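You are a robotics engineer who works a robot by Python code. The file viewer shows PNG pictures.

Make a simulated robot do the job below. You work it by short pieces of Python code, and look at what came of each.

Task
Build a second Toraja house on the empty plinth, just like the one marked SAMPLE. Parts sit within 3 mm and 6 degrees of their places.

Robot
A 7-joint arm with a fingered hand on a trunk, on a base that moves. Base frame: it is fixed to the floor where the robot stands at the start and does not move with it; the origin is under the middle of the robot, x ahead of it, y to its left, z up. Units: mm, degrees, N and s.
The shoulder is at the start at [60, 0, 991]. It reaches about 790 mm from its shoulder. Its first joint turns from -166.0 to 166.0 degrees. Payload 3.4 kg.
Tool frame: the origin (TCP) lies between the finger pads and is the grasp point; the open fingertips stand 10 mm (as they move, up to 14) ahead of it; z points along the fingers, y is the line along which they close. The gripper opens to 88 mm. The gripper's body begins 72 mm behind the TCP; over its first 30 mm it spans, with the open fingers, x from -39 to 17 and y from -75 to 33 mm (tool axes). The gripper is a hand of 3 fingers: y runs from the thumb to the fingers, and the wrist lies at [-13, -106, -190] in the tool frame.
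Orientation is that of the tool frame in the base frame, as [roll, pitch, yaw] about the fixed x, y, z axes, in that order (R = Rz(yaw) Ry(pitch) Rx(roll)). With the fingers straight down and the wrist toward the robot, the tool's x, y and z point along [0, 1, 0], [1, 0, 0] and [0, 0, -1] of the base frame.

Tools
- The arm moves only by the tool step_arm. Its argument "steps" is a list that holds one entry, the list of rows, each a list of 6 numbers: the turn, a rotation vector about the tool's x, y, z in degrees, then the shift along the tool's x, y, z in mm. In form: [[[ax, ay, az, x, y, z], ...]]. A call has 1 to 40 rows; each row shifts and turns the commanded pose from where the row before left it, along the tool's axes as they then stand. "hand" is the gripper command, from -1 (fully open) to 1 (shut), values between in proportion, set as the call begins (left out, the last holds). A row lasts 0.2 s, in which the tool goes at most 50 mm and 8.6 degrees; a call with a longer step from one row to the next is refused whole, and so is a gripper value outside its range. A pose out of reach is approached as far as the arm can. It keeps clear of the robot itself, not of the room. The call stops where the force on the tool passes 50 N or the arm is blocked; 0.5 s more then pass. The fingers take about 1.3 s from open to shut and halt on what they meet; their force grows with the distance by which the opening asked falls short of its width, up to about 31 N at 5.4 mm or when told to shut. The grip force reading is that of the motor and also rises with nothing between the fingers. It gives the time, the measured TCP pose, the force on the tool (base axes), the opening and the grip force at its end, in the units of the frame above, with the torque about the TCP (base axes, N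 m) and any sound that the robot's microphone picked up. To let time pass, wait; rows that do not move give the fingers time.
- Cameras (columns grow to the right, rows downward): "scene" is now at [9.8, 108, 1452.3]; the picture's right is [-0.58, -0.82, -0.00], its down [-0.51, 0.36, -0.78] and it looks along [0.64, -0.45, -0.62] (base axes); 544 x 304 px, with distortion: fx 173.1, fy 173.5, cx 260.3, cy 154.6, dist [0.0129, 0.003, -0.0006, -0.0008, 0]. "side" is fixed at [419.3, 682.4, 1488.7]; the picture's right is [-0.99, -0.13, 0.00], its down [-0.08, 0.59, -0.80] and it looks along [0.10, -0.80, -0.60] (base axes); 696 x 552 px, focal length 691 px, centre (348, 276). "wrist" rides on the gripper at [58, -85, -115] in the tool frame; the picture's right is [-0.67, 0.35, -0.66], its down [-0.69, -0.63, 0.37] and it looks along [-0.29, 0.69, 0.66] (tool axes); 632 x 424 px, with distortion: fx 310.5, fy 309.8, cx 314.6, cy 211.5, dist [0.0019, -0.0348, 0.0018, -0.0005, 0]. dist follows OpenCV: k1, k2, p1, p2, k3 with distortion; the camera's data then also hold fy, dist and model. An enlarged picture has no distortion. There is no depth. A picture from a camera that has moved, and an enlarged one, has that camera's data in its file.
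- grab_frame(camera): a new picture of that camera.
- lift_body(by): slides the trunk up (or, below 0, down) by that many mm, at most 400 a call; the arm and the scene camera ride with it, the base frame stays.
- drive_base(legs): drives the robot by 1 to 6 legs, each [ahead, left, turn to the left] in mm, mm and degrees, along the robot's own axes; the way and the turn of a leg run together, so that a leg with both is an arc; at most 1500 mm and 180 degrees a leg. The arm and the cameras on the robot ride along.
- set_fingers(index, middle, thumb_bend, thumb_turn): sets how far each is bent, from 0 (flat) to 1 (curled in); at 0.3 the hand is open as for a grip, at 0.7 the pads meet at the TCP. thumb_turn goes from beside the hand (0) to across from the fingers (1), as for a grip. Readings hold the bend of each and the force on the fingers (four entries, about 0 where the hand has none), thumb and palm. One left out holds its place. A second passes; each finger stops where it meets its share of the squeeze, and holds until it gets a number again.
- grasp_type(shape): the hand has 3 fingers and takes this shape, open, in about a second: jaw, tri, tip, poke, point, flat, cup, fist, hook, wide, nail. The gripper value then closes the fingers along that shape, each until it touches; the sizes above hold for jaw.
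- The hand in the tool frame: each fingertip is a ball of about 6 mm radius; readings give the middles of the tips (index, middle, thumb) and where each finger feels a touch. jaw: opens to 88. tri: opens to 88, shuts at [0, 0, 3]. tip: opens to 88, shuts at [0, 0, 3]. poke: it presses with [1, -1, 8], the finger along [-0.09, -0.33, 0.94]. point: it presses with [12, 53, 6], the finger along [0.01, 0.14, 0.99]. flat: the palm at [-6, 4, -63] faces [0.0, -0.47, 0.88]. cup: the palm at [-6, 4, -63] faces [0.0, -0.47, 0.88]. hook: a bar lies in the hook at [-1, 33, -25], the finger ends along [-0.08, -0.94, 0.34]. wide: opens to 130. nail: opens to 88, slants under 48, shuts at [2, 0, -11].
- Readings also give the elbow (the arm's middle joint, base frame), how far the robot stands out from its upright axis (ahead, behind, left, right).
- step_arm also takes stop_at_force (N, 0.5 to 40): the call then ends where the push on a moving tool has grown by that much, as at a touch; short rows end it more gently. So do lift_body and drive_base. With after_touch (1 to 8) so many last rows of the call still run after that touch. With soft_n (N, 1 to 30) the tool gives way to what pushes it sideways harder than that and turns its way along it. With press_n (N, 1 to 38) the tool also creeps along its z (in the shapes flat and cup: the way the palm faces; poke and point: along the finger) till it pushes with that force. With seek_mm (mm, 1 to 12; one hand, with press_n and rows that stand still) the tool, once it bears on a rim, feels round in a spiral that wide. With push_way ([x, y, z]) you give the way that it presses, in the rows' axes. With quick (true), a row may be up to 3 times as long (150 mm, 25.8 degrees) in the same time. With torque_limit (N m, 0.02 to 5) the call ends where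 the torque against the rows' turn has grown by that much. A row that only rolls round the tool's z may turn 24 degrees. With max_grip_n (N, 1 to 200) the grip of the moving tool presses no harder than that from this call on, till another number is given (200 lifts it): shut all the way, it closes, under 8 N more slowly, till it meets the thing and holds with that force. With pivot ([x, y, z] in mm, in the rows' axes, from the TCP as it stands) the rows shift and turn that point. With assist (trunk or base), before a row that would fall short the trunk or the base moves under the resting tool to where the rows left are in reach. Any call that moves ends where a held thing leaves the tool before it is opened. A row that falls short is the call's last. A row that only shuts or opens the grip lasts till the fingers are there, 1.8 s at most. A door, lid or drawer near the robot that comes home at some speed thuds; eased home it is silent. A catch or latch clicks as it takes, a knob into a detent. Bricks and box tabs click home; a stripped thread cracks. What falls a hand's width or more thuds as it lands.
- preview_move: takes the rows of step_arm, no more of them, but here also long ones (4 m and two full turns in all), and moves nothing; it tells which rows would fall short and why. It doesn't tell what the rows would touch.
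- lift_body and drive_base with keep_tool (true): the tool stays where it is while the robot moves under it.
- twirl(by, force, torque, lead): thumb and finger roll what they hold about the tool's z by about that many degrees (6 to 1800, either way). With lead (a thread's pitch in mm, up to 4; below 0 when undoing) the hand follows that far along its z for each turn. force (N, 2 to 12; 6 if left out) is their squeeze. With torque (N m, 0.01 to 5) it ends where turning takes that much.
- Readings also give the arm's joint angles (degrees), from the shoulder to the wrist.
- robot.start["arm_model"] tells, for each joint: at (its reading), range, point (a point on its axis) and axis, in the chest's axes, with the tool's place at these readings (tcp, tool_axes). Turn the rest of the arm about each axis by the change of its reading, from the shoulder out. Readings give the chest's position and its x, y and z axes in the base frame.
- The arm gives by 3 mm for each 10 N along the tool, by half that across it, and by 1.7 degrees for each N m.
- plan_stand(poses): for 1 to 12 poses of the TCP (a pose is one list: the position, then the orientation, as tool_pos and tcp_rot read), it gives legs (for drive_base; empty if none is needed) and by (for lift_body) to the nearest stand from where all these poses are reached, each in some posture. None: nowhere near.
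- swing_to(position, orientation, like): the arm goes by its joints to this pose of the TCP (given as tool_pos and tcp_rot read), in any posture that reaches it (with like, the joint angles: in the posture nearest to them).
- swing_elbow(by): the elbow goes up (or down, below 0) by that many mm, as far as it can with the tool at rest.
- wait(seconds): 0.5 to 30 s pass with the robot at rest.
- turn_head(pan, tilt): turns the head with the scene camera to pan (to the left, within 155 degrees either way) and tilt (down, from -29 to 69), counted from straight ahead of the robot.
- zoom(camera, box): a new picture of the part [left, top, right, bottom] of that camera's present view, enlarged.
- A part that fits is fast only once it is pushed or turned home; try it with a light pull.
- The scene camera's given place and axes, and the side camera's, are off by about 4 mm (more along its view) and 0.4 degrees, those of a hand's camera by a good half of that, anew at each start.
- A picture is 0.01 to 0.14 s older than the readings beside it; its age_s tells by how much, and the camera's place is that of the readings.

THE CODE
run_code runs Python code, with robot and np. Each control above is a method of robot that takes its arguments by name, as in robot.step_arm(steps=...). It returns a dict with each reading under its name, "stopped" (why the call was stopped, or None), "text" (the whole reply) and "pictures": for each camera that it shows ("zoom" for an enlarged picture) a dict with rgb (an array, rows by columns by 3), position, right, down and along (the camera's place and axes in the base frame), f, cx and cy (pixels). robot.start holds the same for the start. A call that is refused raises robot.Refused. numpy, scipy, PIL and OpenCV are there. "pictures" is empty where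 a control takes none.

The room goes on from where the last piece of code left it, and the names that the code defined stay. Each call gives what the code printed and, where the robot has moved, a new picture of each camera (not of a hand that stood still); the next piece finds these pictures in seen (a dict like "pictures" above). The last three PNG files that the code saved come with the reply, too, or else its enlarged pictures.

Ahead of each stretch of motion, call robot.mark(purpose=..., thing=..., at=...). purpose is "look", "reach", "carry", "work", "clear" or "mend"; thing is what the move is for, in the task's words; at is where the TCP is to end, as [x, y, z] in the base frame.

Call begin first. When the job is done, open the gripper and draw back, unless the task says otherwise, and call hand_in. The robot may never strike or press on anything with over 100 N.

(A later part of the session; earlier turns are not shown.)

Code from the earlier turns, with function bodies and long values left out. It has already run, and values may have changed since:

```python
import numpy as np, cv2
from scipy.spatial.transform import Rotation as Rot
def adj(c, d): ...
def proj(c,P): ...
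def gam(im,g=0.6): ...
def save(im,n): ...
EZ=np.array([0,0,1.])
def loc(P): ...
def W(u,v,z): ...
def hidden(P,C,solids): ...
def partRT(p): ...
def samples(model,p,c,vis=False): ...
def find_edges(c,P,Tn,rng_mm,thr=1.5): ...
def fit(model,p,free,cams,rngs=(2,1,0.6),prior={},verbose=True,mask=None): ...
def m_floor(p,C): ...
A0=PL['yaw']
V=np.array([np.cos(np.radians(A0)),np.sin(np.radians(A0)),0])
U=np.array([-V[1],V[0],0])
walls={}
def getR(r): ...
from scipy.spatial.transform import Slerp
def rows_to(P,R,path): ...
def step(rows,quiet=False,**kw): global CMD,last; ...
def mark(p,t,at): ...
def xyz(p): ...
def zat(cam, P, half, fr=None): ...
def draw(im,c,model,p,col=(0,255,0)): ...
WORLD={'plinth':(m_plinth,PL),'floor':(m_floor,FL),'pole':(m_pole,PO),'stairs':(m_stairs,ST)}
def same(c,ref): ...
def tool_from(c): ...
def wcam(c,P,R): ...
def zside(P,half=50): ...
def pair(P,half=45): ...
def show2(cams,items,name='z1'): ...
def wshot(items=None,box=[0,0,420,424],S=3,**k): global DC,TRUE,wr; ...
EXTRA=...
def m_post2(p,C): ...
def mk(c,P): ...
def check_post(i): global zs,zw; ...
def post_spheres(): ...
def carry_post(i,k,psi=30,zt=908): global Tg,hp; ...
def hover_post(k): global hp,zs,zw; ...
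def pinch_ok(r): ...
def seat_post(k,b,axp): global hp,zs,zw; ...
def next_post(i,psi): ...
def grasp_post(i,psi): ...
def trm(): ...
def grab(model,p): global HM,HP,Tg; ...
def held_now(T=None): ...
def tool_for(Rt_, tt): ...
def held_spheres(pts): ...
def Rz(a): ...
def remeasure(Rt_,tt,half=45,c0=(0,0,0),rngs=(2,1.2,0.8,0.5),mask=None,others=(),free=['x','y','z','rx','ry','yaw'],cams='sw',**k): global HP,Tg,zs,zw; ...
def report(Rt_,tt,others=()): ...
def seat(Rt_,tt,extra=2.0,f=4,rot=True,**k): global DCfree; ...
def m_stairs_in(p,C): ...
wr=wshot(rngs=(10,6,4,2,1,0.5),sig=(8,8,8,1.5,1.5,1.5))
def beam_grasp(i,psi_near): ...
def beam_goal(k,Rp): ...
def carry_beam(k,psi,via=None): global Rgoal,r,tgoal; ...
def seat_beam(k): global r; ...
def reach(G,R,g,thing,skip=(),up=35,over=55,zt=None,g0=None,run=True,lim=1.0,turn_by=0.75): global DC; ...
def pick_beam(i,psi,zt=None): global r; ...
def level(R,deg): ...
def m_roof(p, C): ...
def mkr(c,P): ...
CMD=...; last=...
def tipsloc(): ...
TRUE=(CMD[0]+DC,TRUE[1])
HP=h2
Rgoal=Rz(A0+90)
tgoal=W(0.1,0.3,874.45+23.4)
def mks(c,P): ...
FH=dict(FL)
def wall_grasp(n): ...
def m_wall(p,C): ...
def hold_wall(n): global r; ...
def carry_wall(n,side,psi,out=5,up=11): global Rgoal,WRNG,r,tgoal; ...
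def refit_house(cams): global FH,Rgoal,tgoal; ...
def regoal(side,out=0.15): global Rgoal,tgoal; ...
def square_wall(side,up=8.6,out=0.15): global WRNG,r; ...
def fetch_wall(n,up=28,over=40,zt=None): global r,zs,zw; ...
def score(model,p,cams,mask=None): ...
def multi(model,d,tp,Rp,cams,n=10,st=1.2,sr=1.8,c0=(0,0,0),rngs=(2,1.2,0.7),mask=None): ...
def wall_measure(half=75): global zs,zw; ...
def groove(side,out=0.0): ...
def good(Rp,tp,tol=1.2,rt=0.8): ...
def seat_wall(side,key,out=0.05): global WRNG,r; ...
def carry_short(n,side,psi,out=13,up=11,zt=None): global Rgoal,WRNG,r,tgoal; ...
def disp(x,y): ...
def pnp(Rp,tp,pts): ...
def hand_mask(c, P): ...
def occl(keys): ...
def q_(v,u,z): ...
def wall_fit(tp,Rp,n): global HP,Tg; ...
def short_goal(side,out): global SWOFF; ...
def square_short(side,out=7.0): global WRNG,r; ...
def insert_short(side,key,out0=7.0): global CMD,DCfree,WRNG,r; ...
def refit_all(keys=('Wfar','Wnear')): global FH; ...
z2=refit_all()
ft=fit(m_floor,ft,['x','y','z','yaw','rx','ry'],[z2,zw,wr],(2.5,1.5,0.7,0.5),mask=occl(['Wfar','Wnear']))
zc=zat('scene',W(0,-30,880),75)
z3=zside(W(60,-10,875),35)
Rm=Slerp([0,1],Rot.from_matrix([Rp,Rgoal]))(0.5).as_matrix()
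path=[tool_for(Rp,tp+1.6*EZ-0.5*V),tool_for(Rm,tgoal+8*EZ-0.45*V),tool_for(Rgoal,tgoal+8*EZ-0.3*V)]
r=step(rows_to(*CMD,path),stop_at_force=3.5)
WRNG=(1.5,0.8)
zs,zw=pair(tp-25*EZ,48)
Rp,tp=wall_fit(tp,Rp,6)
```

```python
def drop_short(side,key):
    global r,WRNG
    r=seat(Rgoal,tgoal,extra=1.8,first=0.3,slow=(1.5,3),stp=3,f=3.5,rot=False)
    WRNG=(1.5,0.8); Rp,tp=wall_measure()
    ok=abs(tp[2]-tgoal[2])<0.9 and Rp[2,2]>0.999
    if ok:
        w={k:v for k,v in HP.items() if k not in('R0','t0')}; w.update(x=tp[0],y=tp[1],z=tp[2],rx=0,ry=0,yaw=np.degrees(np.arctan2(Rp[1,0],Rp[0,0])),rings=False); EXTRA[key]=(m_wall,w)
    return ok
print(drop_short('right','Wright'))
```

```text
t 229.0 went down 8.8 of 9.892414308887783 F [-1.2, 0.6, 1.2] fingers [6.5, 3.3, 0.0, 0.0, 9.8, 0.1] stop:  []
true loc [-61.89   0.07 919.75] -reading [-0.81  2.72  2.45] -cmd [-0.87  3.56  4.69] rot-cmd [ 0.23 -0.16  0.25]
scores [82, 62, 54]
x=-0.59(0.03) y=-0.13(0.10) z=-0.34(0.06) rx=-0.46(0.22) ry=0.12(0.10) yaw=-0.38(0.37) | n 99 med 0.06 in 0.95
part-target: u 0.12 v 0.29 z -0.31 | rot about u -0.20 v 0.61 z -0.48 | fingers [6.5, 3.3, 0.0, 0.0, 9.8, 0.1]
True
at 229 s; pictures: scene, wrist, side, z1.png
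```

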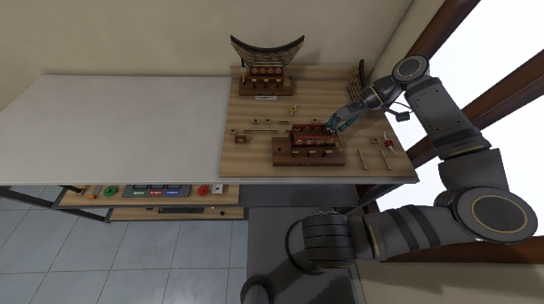

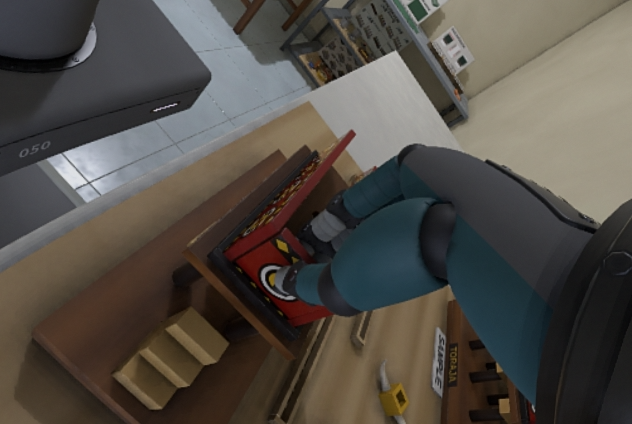

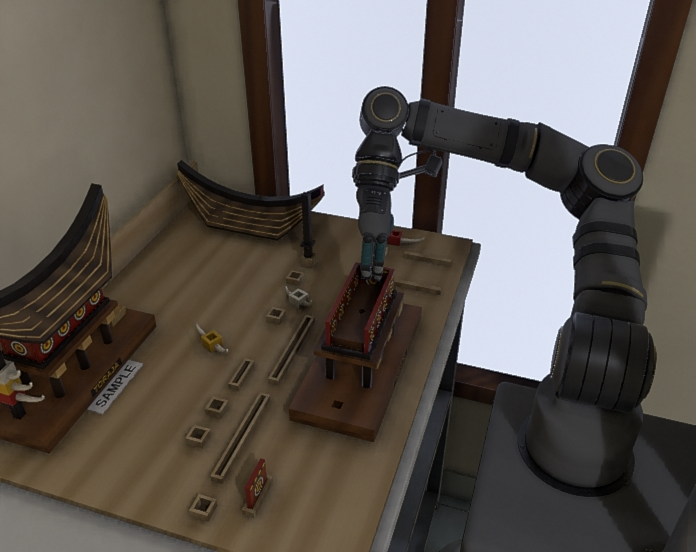

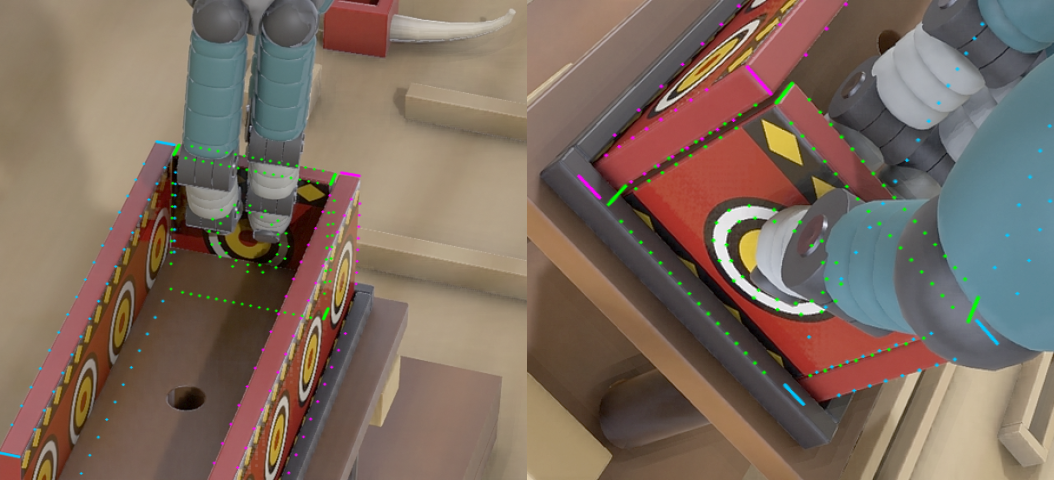

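```python
import inspect, os
G,R=wall_grasp('SW2'); G=G-R@np.array([0,1.6,0])
print(loc(G),R.round(2))
reach(G,R,24,'wall',skip=('stSW2',),up=32,over=40,zt=955,run=False)
show2([zs,zw],[EXTRA['Wright']])
```

```text
[247.79  48.58 831.7 ] [[ 0.19  0.98  0.  ]
 [ 0.98 -0.19 -0.  ]
 [-0.    0.   -1.  ]]
clear: Wright 6.9 (0/51 s44), Wnear 7.1 (0/51 s12), SW2 8.6 (49/51 s14), Wfar 9.3 (0/51 s27)
19 every row is in reach
NOT RUN
at 229 s; pictures: scene, wrist, side, z1.png
```

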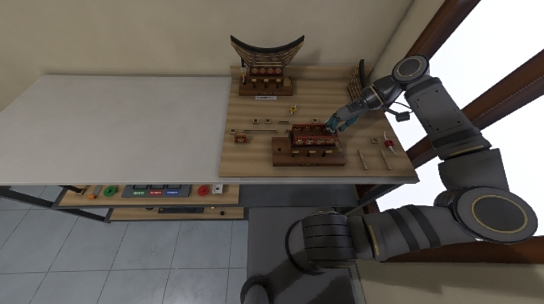

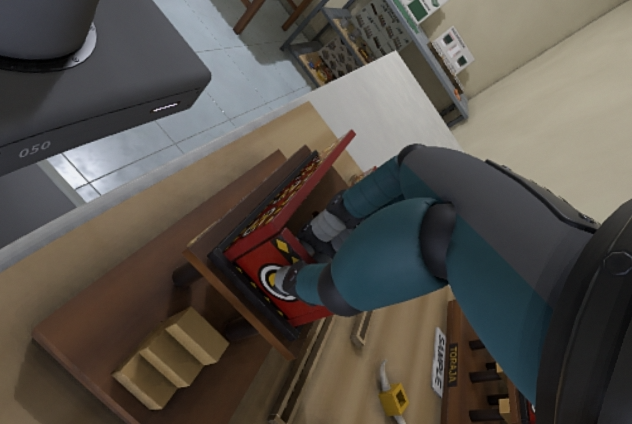

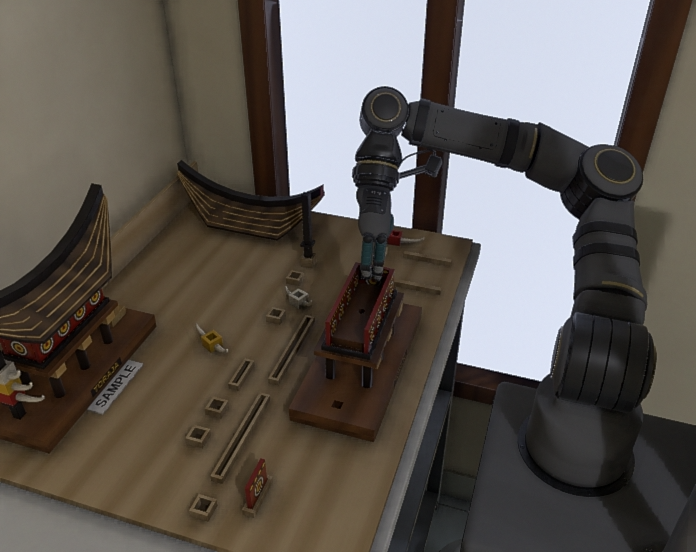

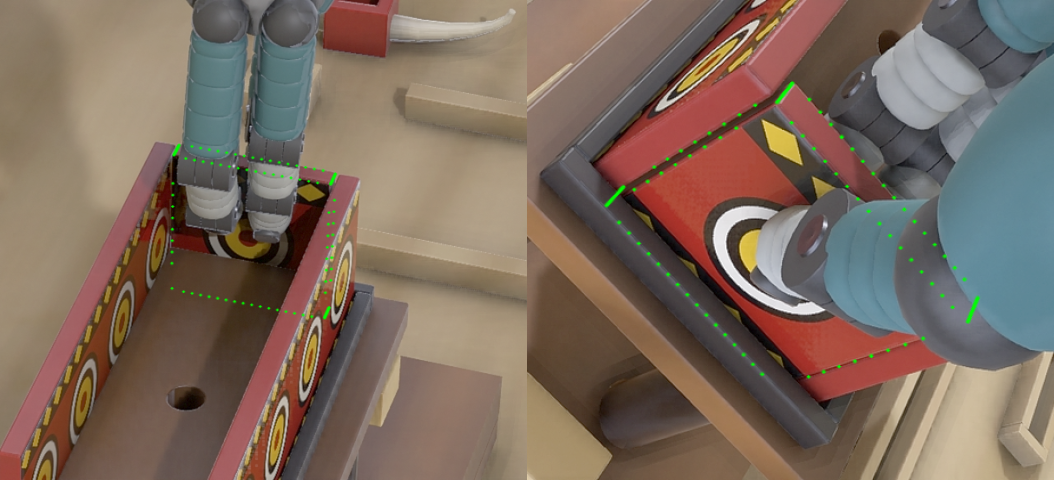

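```python
MK=occl(['Wfar','Wnear','Wright','house'])
if fetch_wall('SW2',up=32,zt=955):
    carry_short('SW2','left',90)
else:
    zs,zw=pair(xyz(walls['SW2']),45); show2([zs,zw],[(m_wall,walls['SW2'])])
```

```text
clear: Wright 6.9 (0/51 s44), Wnear 7.1 (0/51 s12), SW2 8.6 (49/51 s14), Wfar 9.3 (0/51 s27)
19 every row is in reach
t 234.6 pos [586.0, 204.9, 829.2] loc [246.33  50.43 829.2 ] rot [179.8, 0.1, 79.6] F [0.4, 0.4, -0.7] gap 21.1 grip 0.0 stop: None err [1.16 1.88 0.94] [-0.14 -0.18  0.5 ]
   > joints allow a turn about the tool's z of: [150.0, -10.0]
cam d [ 0.99  2.11  0.52  0.27 -0.04  0.19] sd [0.11 0.11 0.1  0.03 0.03 0.03] n 205 med 0.08 in 0.89
true loc [246.12  48.44 831.3 ] -reading [-1.99  0.17  2.1 ] -cmd [-0.82  2.05  3.04] rot-cmd [ 0.07 -0.43  0.57]
wall in tool [0.66 0.43 3.02] [-53.2, 4.3, -13.3, 121.9, -44.5, 31.5, 73.3]
t 236.2 pos [586.1, 204.9, 829.1] loc [246.35  50.53 829.1 ] rot [179.8, 0.1, 79.6] F [0.9, 0.7, 0.4] gap 3.0 grip 6.8 stop: None err [1.26 1.88 0.84] [-0.14 -0.18  0.5 ]
   > mean force: [0.07, 0.14, 0.11]
   > touch: [[4.8, 3.0, 3.0], [-9.9, 2.7, 3.8], [-0.4, -3.5, 1.9]]
   > joints allow a turn about the tool's z of: [150.0, -10.0]
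[[5.0, 6.8, 3.2], [-10.3, 7.0, 4.7], [0.4, -7.1, 1.6]] [3.7, 2.6, 0.0, 0.0, 6.0, 0.0]
clear: house 6.4 (36/37 s65), Wfar 6.7 (36/37 s65), Wnear 8.2 (36/37 s77), B2 19.7 (36/37 s71)
17 every row is in reach
t 240.4 pos [503.6, 50.3, 927.8] loc [ 78.63  -0.23 927.8 ] rot [179.7, 0.0, 170.2] F [0.7, -0.4, 0.0] gap 1.6 grip 10.0 stop: None err [0.25 2.89 0.79] [ 0.3  -0.05  0.16]
   > touch: [[5.5, 3.4, 2.6], [-9.1, 3.5, 3.3], [0.6, -2.9, 3.1]]
   > joints allow a turn about the tool's z of: [240.0, -110.0]
[[5.0, 6.8, 3.2], [-8.7, 6.5, 3.7], [0.4, -7.1, 1.6]] [-85.2, -34.0, -74.0, 111.2, 4.2, 71.7, -80.8]
true loc [ 79.56  -2.21 930.09] -reading [-1.75  1.3   2.29] -cmd [-1.5   4.19  3.08] rot-cmd [ 0.17 -0.2   0.16]
scores [133, 131, 131, 130, 117, 96, 95, 95, 91, 91, 67, 62]
x=-0.24(0.03) y=0.80(0.06) z=-1.55(0.03) rx=1.18(0.10) ry=-0.34(0.06) yaw=-1.71(0.16) | n 167 med 0.08 in 0.93
part-target: u 14.77 v -0.68 z 11.25 | rot about u 0.23 v -3.10 z -2.31 | fingers [5.2, 3.7, 0.0, 0.0, 8.9, 0.1]
at 240 s; pictures: scene, wrist, side, z1.png
```

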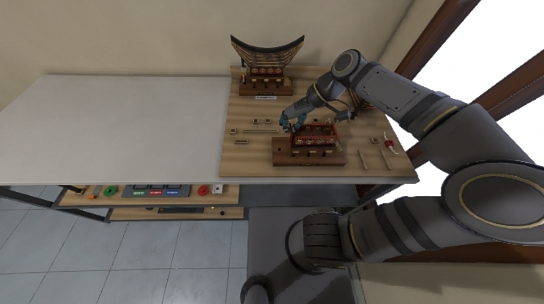

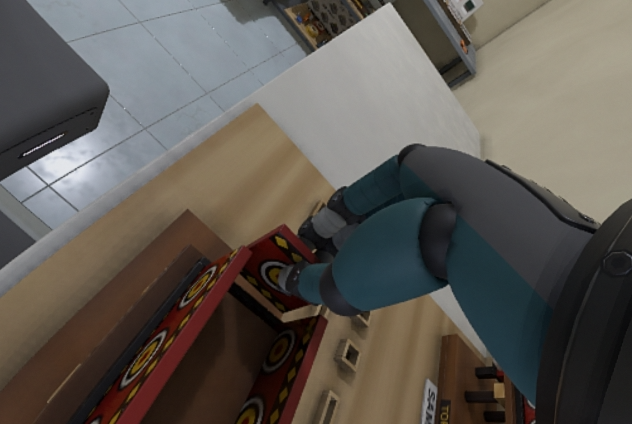

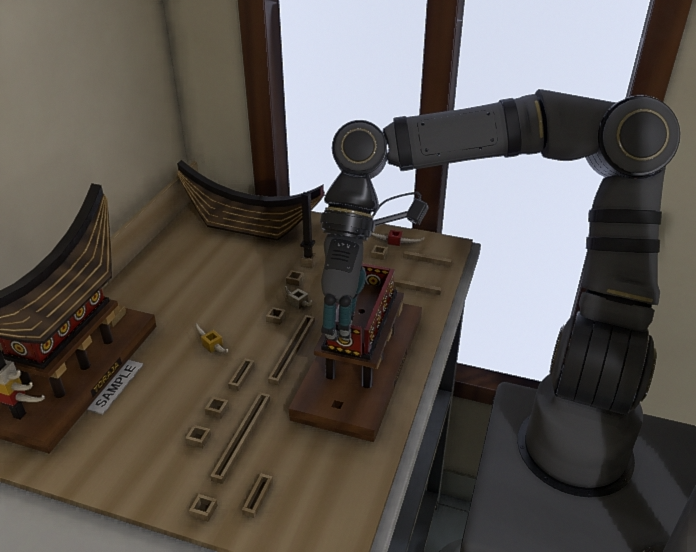

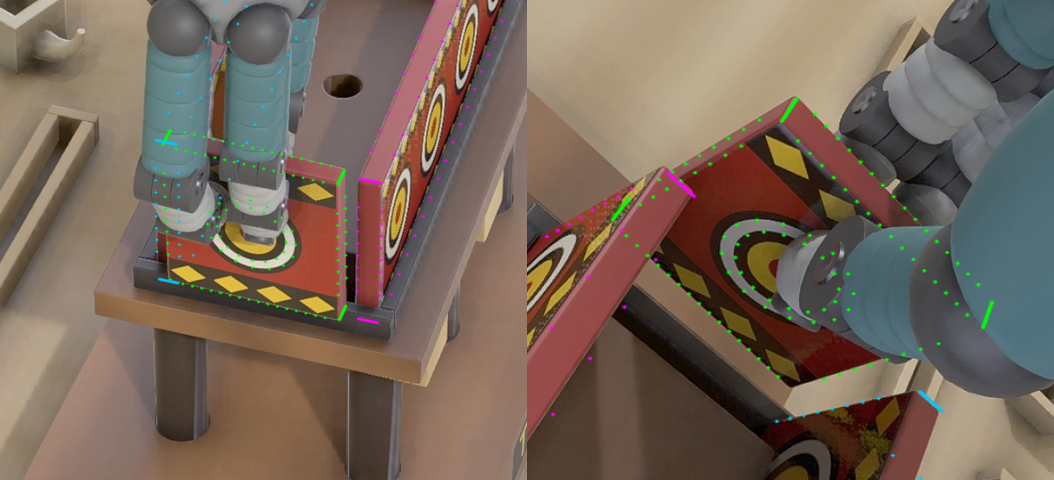

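```python
z2=refit_all()
short_goal('left',7.0)
Rh,th=partRT(FH)
for k in ('Wfar','Wnear','Wright'):
    R_,t_=partRT(EXTRA[k][1]); p=EXTRA[k][1]
    print(k,{a:round(float(b),2) for a,b in p.items()})
    for sx in (-1,1):
        for z in (0,-p['h']):
            print('   ',[np.round(Rh.T@(t_+R_@np.array([sx*p['l']/2,sy*p['w']/2,z])-th),2) for sy in (-1,1)])
print({a:round(float(b),2) for a,b in FH.items()})
print(HP['l'],HP['w'],HP['h'])
show2([zs,zw],[EXTRA['Wfar'],EXTRA['Wnear'],(m_floor,FH)])
```

```text
x=488.72(0.02) y=-26.16(0.02) yaw=79.99(0.03) | n 356 med 0.12 in 0.76
house [  0.73   0.09 898.9 ] 1.2390046619764803
x=512.30(0.13) y=-29.69(0.05) yaw=79.69(0.15) rx=-0.52(0.21) | n 81 med 0.08 in 0.94
   Wfar [  1.88  23.9  928.67] 90.93524864634291
x=463.40(0.03) y=-21.10(0.03) yaw=80.56(0.02) rx=0.04(0.08) | n 380 med 0.15 in 0.79
   Wnear [  0.77 -25.73 928.64] 91.81199224032247
gap 44.83 offset 1.14
Wfar {'x': 512.3, 'y': -29.69, 'z': 928.67, 'yaw': 79.69, 'l': 133.7, 'w': 5.8, 'h': 44.9, 'bot': 1.0, 'n': 16.0, 'sp': 33.57, 'r1': 8.69, 'r2': 11.07, 'zc': 22.52, 'rx': -0.52, 'ry': 0.0, 'rings': 0.0}
    [array([-66.24, -26.38,  29.8 ]), array([-66.21, -20.58,  29.75])]
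    [array([-66.24, -26.79, -15.1 ]), array([-66.21, -20.99, -15.15])]
    [array([ 67.46, -27.09,  29.8 ]), array([ 67.49, -21.29,  29.75])]
    [array([ 67.46, -27.5 , -15.1 ]), array([ 67.49, -21.7 , -15.15])]
Wnear {'x': 463.4, 'y': -21.1, 'z': 928.64, 'yaw': 80.56, 'l': 133.7, 'w': 5.8, 'h': 44.9, 'bot': 1.0, 'n': 16.0, 'sp': 33.57, 'r1': 8.69, 'r2': 11.07, 'zc': 22.52, 'rx': 0.04, 'ry': 0.0, 'rings': 0.0}
    [array([-66.23,  22.25,  29.74]), array([-66.29,  28.05,  29.75])]
    [array([-66.23,  22.28, -15.16]), array([-66.29,  28.08, -15.15])]
    [array([67.47, 23.58, 29.74]), array([67.41, 29.38, 29.75])]
    [array([ 67.47,  23.61, -15.16]), array([ 67.41,  29.41, -15.15])]
Wright {'x': 477.75, 'y': -89.48, 'z': 928.14, 'yaw': 169.56, 'l': 43.2, 'w': 5.8, 'h': 44.9, 'bot': 1.0, 'n': 16.0, 'sp': 33.57, 'r1': 8.69, 'r2': 11.07, 'zc': 22.52, 'rx': 0.0, 'ry': 0.0, 'rings': 0.0}
    [array([-61.52, -21.83,  29.24]), array([-67.32, -21.78,  29.24])]
    [array([-61.52, -21.83, -15.66]), array([-67.32, -21.78, -15.66])]
    [array([-61.2 ,  21.37,  29.24]), array([-67.  ,  21.42,  29.24])]
    [array([-61.2 ,  21.37, -15.66]), array([-67.  ,  21.42, -15.66])]
{'x': 488.72, 'y': -26.16, 'z': 898.9, 'yaw': 79.99, 'l': 121.42, 'w': 43.77, 'rl': 142.97, 'rw': 64.83, 'rz': 9.01, 'pz': 15.98, 'pl': 151.32, 'pw': 83.33, 'h': 23.24, 'hr': 4.77, 'rt': 3.67}
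43.2 5.8 44.9
at 240 s; pictures: z1.png
```

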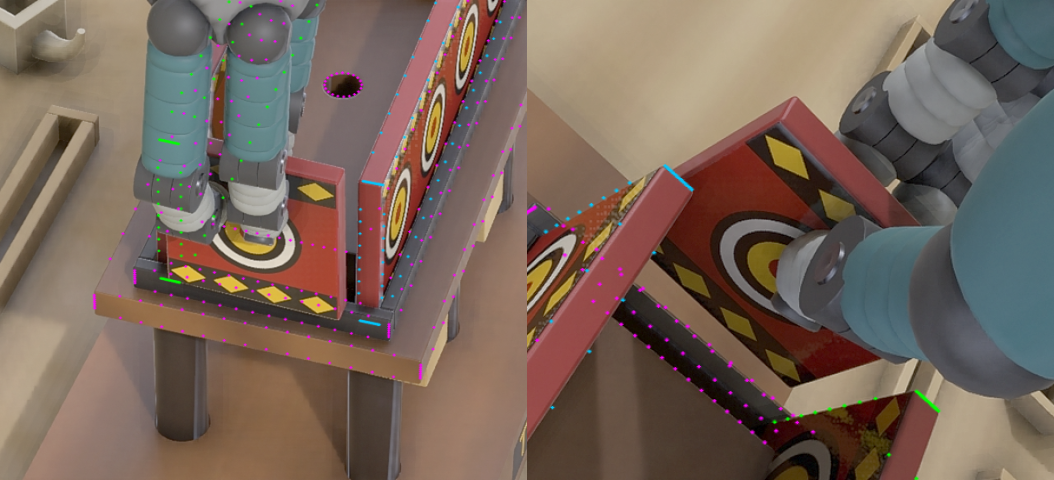

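```python
mark('carry','short wall',tool_for(*groove('left',0))[0] if False else CMD[0]+np.array([0,0,-11])-14*U)
Rp,tp=square_short('left',7.3)
def gaps():
    Rp,tp=partRT(HP); Rh,th=partRT(FH); out=[]
    for k in ('Wfar','Wnear'):
        R_,t_=partRT(EXTRA[k][1]); ny=R_[:,1]*np.sign(R_[:,1]@(tp-t_))
        for z in (0,-HP['h']):
            d=min((tp+Rp@np.array([sx*HP['l']/2,sy*2.9,z])-t_)@ny-2.9 for sx in(-1,1) for sy in(-1,1)); out.append(round(float(d),2))
    print('gaps far top/bot, near top/bot',out)
gaps()
im=gam(zs['rgb'],.6); im2=gam(zw['rgb'],.6)
save(cv2.resize(im,None,fx=1.6,fy=1.6,interpolation=cv2.INTER_CUBIC),'z2'); save(cv2.resize(im2,None,fx=1.6,fy=1.6,interpolation=cv2.INTER_CUBIC),'z3')
```

```text
gap 44.83 offset 1.14
t 241.6 pos [500.3, 42.7, 925.4] loc [ 70.53  -1.99 925.4 ] rot [177.1, 0.3, 172.6] F [-0.2, 0.6, 0.0] gap 1.6 grip 9.5 stop: None err [-1.33  2.02  1.24] [-0.17  0.08  0.31]
   > touch: [[5.6, 3.1, 3.4], [-9.5, 2.9, 2.6], [0.4, -3.2, 2.9]]
   > joints allow a turn about the tool's z of: [240.0, -110.0]
true loc [ 73.03  -2.28 929.47] -reading [0.2  2.51 4.07] -cmd [-1.13  4.53  5.31] rot-cmd [-0.13  0.52 -0.23]
scores [125, 125, 111]
x=-0.10(0.03) y=0.34(0.06) z=-0.38(0.03) rx=-0.34(0.10) ry=-0.87(0.06) yaw=0.01(0.17) | n 151 med 0.06 in 0.93
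part-target: u 0.85 v 0.51 z 10.18 | rot about u 1.44 v -0.57 z -0.12 | fingers [5.3, 3.6, 0.1, 0.0, 8.8, 0.1]
gaps far top/bot, near top/bot [0.24, 1.79, 1.38, 0.27]
at 242 s; pictures: scene, wrist, side, z1.png, z2.png, z3.png
```

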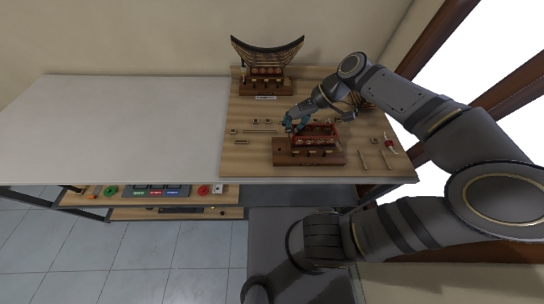

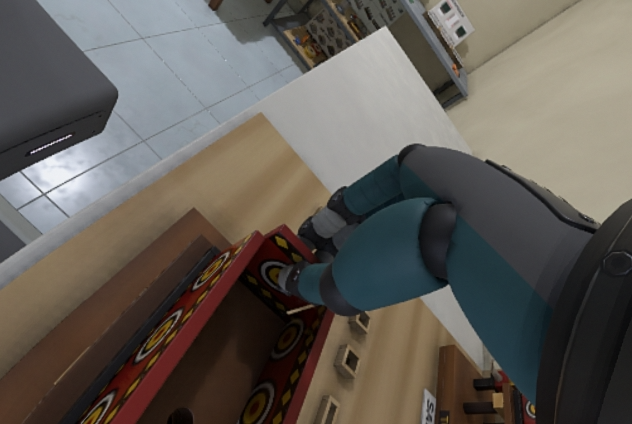

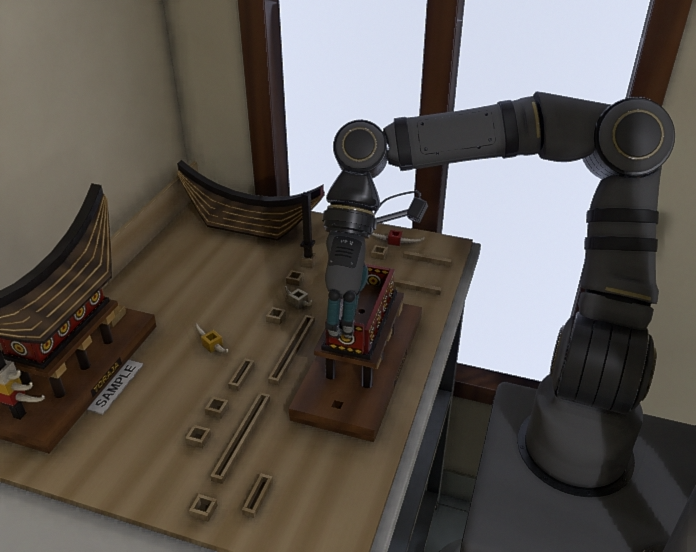

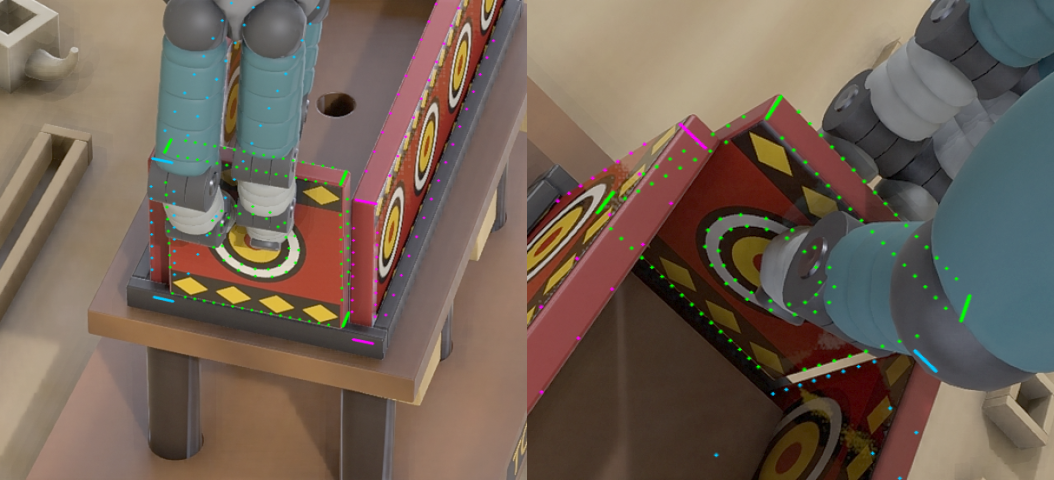

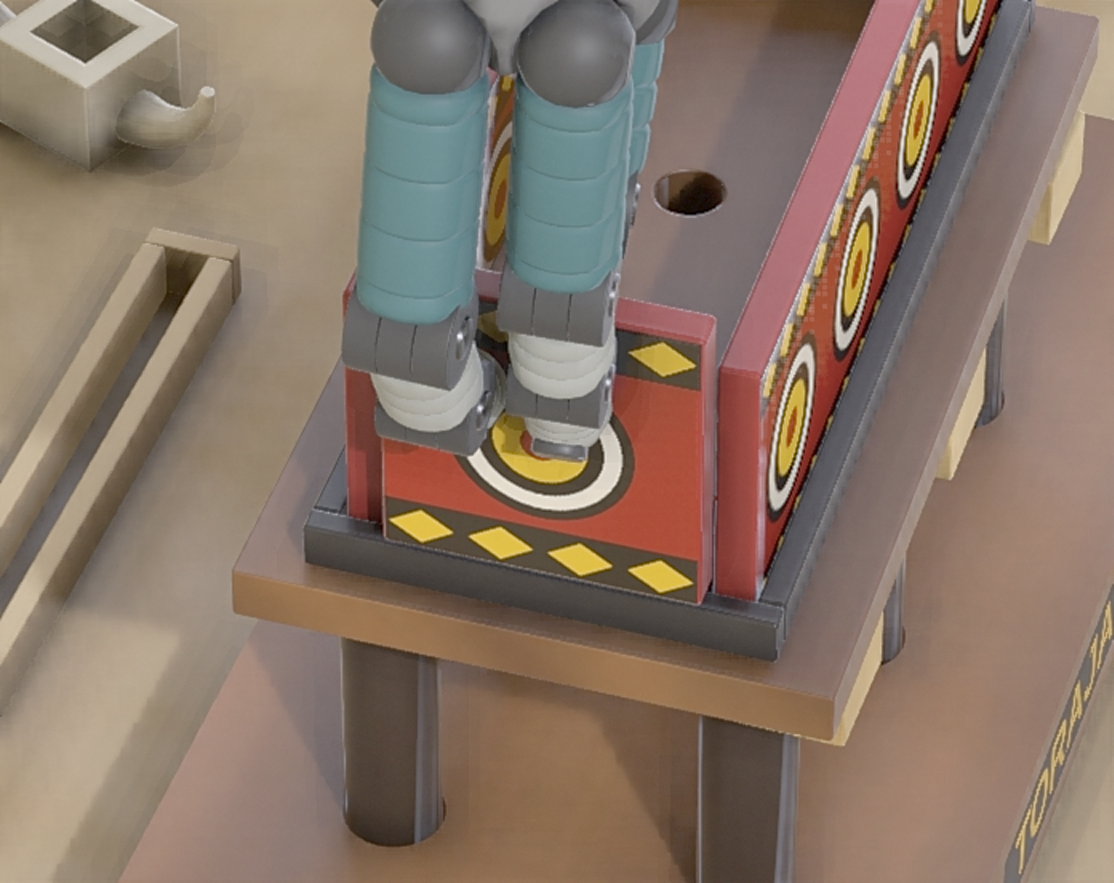

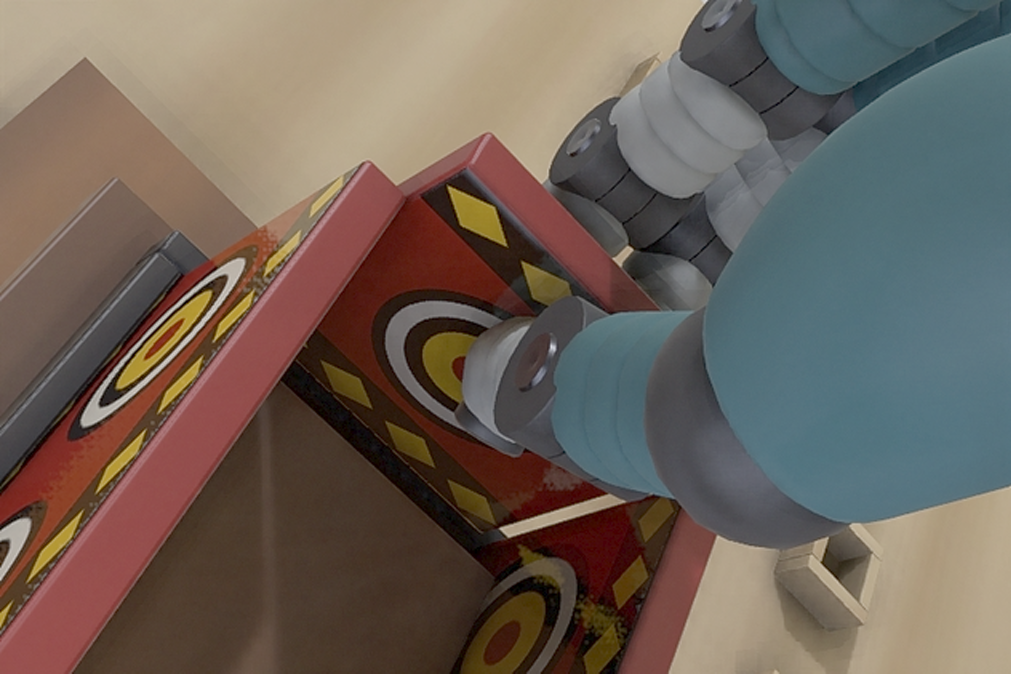

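```python
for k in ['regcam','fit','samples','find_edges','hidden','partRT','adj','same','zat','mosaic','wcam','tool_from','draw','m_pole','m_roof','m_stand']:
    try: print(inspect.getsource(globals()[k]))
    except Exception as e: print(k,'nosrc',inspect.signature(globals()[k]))
im=gam(wr['rgb'],.65)
for (m,p) in list(WORLD.values())+[EXTRA['Wfar'],EXTRA['Wnear']]: 
    try: draw(im,wr,m,p,(0,255,0))
    except Exception as e: pass
save(im,'z1')
```

```text
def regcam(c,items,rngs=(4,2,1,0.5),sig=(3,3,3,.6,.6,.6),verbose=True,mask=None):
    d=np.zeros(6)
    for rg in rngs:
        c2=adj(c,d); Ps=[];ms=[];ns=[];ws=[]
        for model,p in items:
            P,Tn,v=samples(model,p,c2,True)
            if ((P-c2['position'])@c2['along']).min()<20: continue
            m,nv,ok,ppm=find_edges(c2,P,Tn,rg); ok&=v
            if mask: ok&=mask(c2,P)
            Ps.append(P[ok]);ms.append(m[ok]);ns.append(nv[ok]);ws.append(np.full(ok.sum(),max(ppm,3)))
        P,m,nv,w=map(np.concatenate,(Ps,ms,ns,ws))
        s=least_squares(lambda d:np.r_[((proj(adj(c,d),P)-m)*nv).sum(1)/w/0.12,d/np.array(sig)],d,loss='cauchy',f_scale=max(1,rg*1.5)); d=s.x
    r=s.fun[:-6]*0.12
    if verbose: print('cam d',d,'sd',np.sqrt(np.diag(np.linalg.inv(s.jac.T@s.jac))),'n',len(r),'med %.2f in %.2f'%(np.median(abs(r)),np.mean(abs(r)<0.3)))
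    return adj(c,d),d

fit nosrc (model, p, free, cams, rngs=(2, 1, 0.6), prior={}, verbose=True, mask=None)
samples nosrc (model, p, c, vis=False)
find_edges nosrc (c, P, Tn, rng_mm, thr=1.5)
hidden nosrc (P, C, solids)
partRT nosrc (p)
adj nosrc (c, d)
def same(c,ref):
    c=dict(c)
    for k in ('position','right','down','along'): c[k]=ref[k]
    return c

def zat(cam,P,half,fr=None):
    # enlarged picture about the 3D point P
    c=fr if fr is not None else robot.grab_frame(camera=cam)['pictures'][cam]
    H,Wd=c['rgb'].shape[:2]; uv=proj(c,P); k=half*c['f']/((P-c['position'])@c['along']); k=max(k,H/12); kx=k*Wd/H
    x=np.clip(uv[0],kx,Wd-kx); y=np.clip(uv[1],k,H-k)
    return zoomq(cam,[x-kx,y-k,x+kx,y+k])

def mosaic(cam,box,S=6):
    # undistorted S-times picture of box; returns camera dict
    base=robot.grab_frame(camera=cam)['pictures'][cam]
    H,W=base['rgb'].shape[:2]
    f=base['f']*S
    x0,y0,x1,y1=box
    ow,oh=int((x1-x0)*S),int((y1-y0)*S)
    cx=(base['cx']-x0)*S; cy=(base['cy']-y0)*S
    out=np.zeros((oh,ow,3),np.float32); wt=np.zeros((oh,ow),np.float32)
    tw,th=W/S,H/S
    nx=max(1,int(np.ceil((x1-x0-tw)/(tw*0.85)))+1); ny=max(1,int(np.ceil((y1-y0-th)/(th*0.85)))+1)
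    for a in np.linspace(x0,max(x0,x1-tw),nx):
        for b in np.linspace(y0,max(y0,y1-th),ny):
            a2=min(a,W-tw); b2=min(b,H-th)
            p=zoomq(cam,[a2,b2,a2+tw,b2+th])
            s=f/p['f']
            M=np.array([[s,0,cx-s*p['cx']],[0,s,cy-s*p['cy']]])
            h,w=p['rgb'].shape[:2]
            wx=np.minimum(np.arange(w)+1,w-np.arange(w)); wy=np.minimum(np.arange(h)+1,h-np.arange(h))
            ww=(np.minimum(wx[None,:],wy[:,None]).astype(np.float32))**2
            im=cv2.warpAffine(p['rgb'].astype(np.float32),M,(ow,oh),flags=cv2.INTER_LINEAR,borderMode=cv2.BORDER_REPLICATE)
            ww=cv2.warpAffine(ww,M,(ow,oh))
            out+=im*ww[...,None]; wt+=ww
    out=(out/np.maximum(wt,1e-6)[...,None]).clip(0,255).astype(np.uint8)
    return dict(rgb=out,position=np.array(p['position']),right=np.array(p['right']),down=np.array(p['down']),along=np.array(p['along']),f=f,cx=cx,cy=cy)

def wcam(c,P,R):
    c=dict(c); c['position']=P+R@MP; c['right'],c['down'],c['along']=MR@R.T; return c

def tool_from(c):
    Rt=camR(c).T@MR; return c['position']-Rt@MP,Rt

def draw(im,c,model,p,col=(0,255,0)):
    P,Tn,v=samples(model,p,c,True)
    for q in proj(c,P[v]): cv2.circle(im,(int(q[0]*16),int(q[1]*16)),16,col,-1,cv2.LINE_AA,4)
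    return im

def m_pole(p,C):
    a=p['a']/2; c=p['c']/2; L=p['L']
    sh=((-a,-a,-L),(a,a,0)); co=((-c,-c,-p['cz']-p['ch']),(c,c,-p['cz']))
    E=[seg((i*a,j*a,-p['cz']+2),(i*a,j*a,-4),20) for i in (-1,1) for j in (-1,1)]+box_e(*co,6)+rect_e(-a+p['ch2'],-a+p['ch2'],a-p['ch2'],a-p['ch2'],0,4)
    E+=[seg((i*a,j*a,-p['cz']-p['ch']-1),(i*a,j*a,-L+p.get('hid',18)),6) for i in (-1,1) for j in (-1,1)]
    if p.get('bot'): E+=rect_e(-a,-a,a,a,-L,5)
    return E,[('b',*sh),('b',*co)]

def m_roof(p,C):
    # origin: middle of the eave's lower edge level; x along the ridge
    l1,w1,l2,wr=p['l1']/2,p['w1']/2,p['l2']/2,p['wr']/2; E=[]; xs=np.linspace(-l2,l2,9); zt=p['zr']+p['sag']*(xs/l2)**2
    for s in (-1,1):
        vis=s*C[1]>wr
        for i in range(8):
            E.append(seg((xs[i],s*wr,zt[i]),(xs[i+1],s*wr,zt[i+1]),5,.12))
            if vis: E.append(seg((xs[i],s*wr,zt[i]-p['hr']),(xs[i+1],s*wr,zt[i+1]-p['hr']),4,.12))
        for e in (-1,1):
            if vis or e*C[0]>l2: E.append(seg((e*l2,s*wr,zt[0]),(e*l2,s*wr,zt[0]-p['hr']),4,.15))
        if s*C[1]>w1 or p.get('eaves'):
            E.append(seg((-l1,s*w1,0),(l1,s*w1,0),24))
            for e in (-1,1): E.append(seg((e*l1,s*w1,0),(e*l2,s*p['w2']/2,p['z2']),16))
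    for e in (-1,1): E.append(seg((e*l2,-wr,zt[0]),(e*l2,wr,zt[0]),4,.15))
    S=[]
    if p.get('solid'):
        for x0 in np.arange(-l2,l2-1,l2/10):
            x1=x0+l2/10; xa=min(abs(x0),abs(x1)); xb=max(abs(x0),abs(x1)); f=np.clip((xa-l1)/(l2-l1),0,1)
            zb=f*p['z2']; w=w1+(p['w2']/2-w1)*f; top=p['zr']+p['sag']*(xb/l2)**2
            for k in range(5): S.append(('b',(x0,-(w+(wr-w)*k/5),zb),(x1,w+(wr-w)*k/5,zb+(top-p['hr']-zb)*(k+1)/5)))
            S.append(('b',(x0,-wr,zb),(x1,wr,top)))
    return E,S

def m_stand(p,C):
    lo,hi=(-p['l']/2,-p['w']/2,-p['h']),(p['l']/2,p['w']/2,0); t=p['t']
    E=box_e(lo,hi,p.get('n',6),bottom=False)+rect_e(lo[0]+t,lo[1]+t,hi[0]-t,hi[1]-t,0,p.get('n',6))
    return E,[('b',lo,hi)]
at 242 s; pictures: z1.png
```

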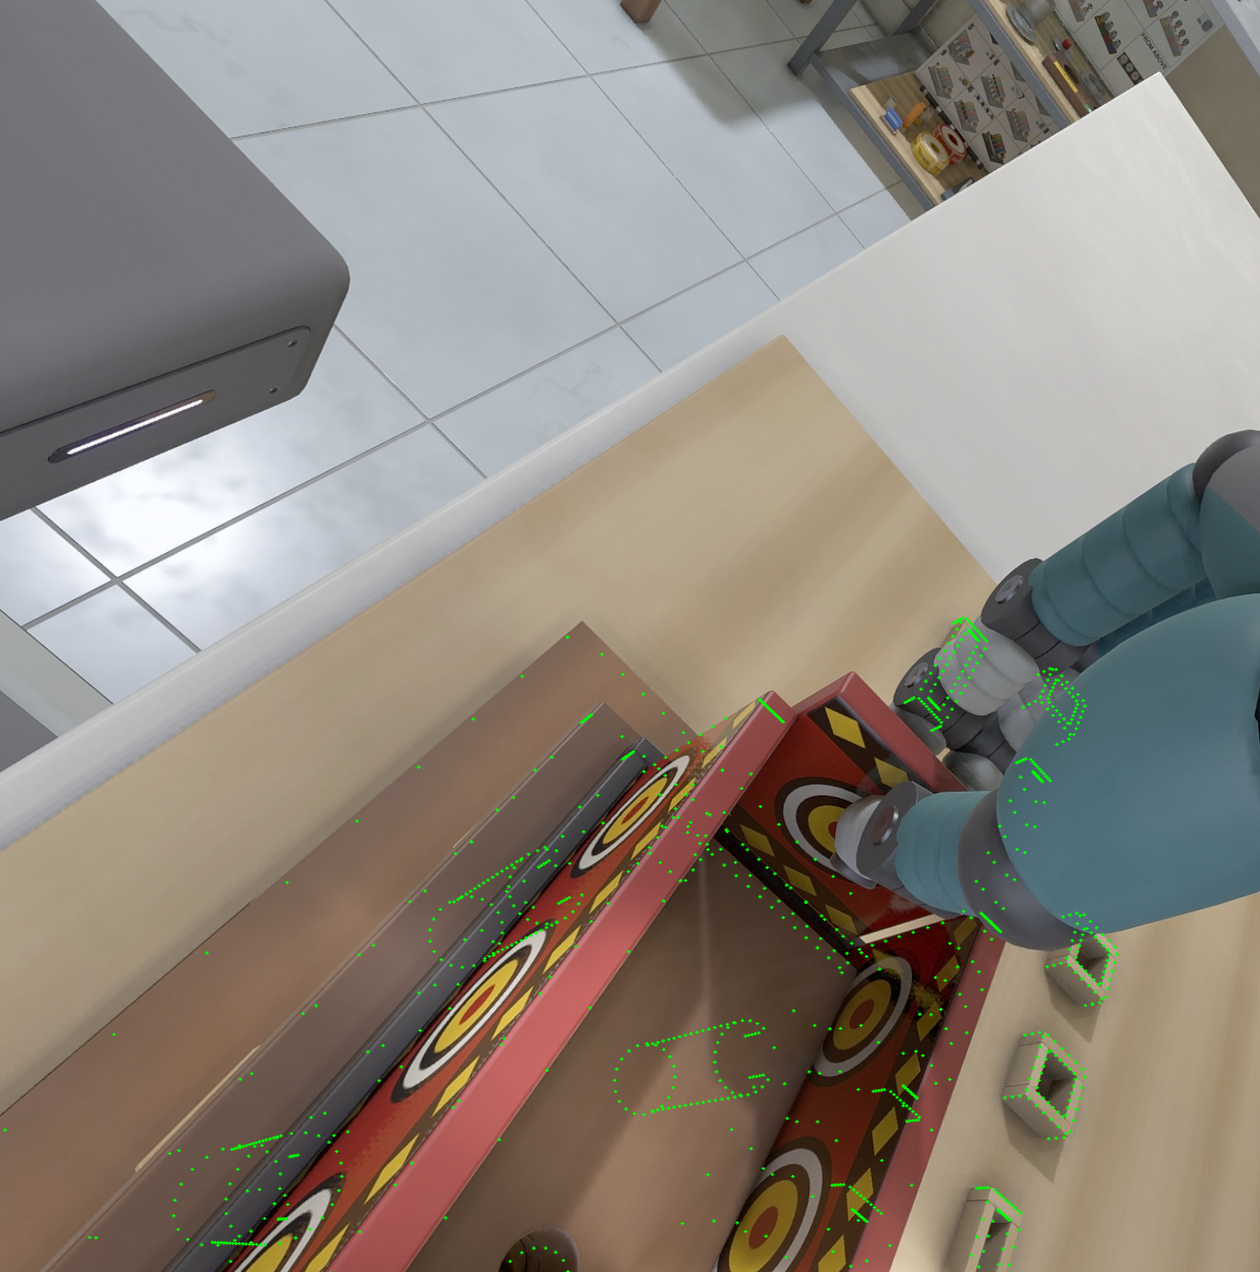

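```python
def setw(k,u,v,yaw):
    w=dict(EXTRA[k][1]); c=W(u,v,0); w.update(x=c[0],y=c[1],yaw=A0+yaw,rx=0); EXTRA[k]=(m_wall,w)
setw('Wfar',2.26,25.07,91.46); setw('Wnear',0.22,-25.48,91.37)
def allmask(items,name,c,P):
    m=hand_mask(c,P)
    for k,(mm,p) in items.items():
        if k==name: continue
        R_,t_=partRT(p); C=R_.T@(c['position']-t_)
        S=mm(p,C)[1]
        if S: m&=~hidden((P-t_)@R_,C,S)
    return m
def joint(wcs,scs,items,free,rngs=(2,1.2,0.7,0.5),sig=(3,3,3,.6,.6,.6),d0=None,psig=1.5,verbose=True,occ=None):
    # wcs: hand-camera pictures sharing one pose; scs: fixed-camera pictures; free: {name:[params]}
    items={k:(m,dict(p)) for k,(m,p) in items.items()}; sl={}; n=6
    for k,f in free.items(): sl[k]=n; n+=len(f)
    tot=np.zeros(n); wcs=list(wcs)
    if d0 is not None: wcs=[adj(c,d0) for c in wcs]; tot[:6]=d0
    pr=np.r_[sig,np.full(n-6,psig)]
    for rg in rngs:
        Js=[];rs=[]; oc={k:items[k] for k in (occ or items) if k in items}
        for ci,c in enumerate(wcs+list(scs)):
            isw=ci<len(wcs); cd=[adj(c,np.eye(6)[k]*0.01) for k in range(6)] if isw else None
            for name,(m,p) in items.items():
                if not isw and name not in free: continue
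                P,Tn,v=samples(m,p,c,True)
                if ((P-c['position'])@c['along']).min()<20: continue
                e,nv,ok,ppm=find_edges(c,P,Tn,rg); ok&=v
                if ok.sum()<3: continue
                ok&=allmask(oc,name,c,P)
                if ok.sum()<3: continue
                w=1/max(ppm,3)/0.12; f=lambda c,P:((proj(c,P)-e)*nv).sum(1)[ok]*w
                r0=f(c,P); J=np.zeros((len(r0),n))
                if isw:
                    for k in range(6): J[:,k]=(f(cd[k],P)-r0)/0.01
                for k,key in enumerate(free.get(name,[])):
                    q=dict(p); q[key]=q.get(key,0)+0.01; P2=samples(m,q,c)
                    if len(P2)==len(P): J[:,sl[name]+k]=(f(c,P2)-r0)/0.01
                Js.append(J); rs.append(r0)
        J=np.vstack(Js); r_=np.concatenate(rs); x=np.zeros(n); fs=max(1,rg*1.5)
        for _ in range(15):
            w=1/(1+((r_+J@x)/fs)**2); H=J.T@(J*w[:,None])+np.diag(1/pr**2); x=-np.linalg.solve(H,J.T@(w*r_)+tot/pr**2)
        tot+=x; wcs=[adj(c,x[:6]) for c in wcs]
        for name,f in free.items():
            for k,key in enumerate(f): items[name][1][key]=float(items[name][1].get(key,0)+x[sl[name]+k])
    e=(r_+J@x)*.12; sc=np.exp(-0.5*(e/0.2)**2).sum()
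    if verbose:
        sd=np.sqrt(np.diag(np.linalg.inv(H))); print('joint n',len(e),'score %.0f med %.3f'%(sc,np.median(abs(e))),'cam',tot[:6],'sd',sd[:6])
        for name,f in free.items(): print('   ',name,dict(zip(f,tot[sl[name]:sl[name]+len(f)].round(2).tolist())))
    return wcs,items,sc
def scene_items():
    it={k:v for k,v in WORLD.items()}
    for k in ('Wfar','Wnear','Wright','Wleft'):
        if k in EXTRA: it[k]=(m_wall,dict(EXTRA[k][1],rings=True))
    return it
OCC=['house','Wfar','Wnear','Wright','Wleft','plinth','held']
c0=wcam(wr,CMD[0]+np.array([-1.3,4,3.2]),getR(last)); z0=same(zw,c0)
it=scene_items(); z2=zside(xyz(FH)+5*EZ,75)
best=None
for d0 in [np.zeros(6),np.array([1,0,0,0,0,0.]),np.array([-1,0,0,0,0,0.]),np.array([0,1,0,0,0,0.]),np.array([0,-1,0,0,0,0.])]:
    o=joint([c0,z0],[],it,{},rngs=(3,2,1.2,0.7),d0=d0,occ=OCC)
    if best is None or o[2]>best[2]: best=o
wcs,it,sc=joint(best[0],[z2],it,{'Wfar':['x','y','yaw','rx'],'Wnear':['x','y','yaw','rx'],'house':['x','y','yaw']},rngs=(1.2,0.7,0.5),occ=OCC)
T_=tool_from(wcs[0]); print(loc(T_[0]),T_[0]-CMD[0],T_[0]-last['tool_pos'],np.degrees(Rot.from_matrix(T_[1]@CMD[1].T).as_rotvec()))
for k in ('Wfar','Wnear','house'): print(k,loc(xyz(it[k][1])),it[k][1]['yaw']-A0)
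def drawall(c,it,occ=None,g=.65):
    im=gam(c['rgb'],g); oc={k:it[k] for k in (occ or OCC) if k in it}
    for name,(m,p) in it.items():
        P,Tn,v=samples(m,p,c,True)
        if ((P-c['position'])@c['along']).min()<20: continue
        v&=allmask(oc,name,c,P)
        for q in proj(c,P[v]):
            if abs(q).max()<5000: cv2.circle(im,(int(q[0]*16),int(q[1]*16)),18,(0,255,0) if name!='held' else (0,220,255),-1,cv2.LINE_AA,4)
    return im
save(drawall(wcs[0],it)[500:],'z1'); save(drawall(z2,it),'z2')
```

```text
joint n 568 score 388 med 0.104 cam [ 0.06  1.08 -1.02  0.13  0.02  0.  ] sd [0.04 0.05 0.06 0.01 0.01 0.02]
joint n 567 score 387 med 0.104 cam [ 0.05  1.08 -1.02  0.13  0.03  0.01] sd [0.04 0.05 0.06 0.01 0.01 0.02]
joint n 566 score 386 med 0.104 cam [ 0.05  1.08 -1.02  0.13  0.03  0.01] sd [0.04 0.05 0.06 0.01 0.01 0.02]
joint n 569 score 388 med 0.105 cam [ 0.06  1.08 -1.02  0.13  0.03  0.01] sd [0.04 0.05 0.06 0.01 0.01 0.02]
joint n 567 score 387 med 0.104 cam [ 0.05  1.08 -1.01  0.13  0.03  0.01] sd [0.04 0.05 0.06 0.01 0.01 0.02]
joint n 1000 score 772 med 0.088 cam [ 0.65 -0.98  0.19 -0.17 -0.15 -0.04] sd [0.05 0.06 0.07 0.01 0.02 0.02]
    Wfar {'x': 0.11, 'y': -0.1, 'yaw': 0.07, 'rx': 0.04}
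    Wnear {'x': 0.22, 'y': 0.81, 'yaw': 0.1, 'rx': 0.3}
    house {'x': 0.02, 'y': 0.12, 'yaw': -0.07}
[ 71.86  -2.15 928.09] [-1.22  3.35  3.93] [0.1  1.33 2.69] [-0.29  0.14  0.35]
Wfar [  2.18  25.2  928.67] 91.53378304783145
Wnear [  1.06 -25.43 928.64] 91.47182718916508
house [  0.86   0.08 898.9 ] 91.16780805072418
at 242 s; pictures: z1.png, z2.png
```

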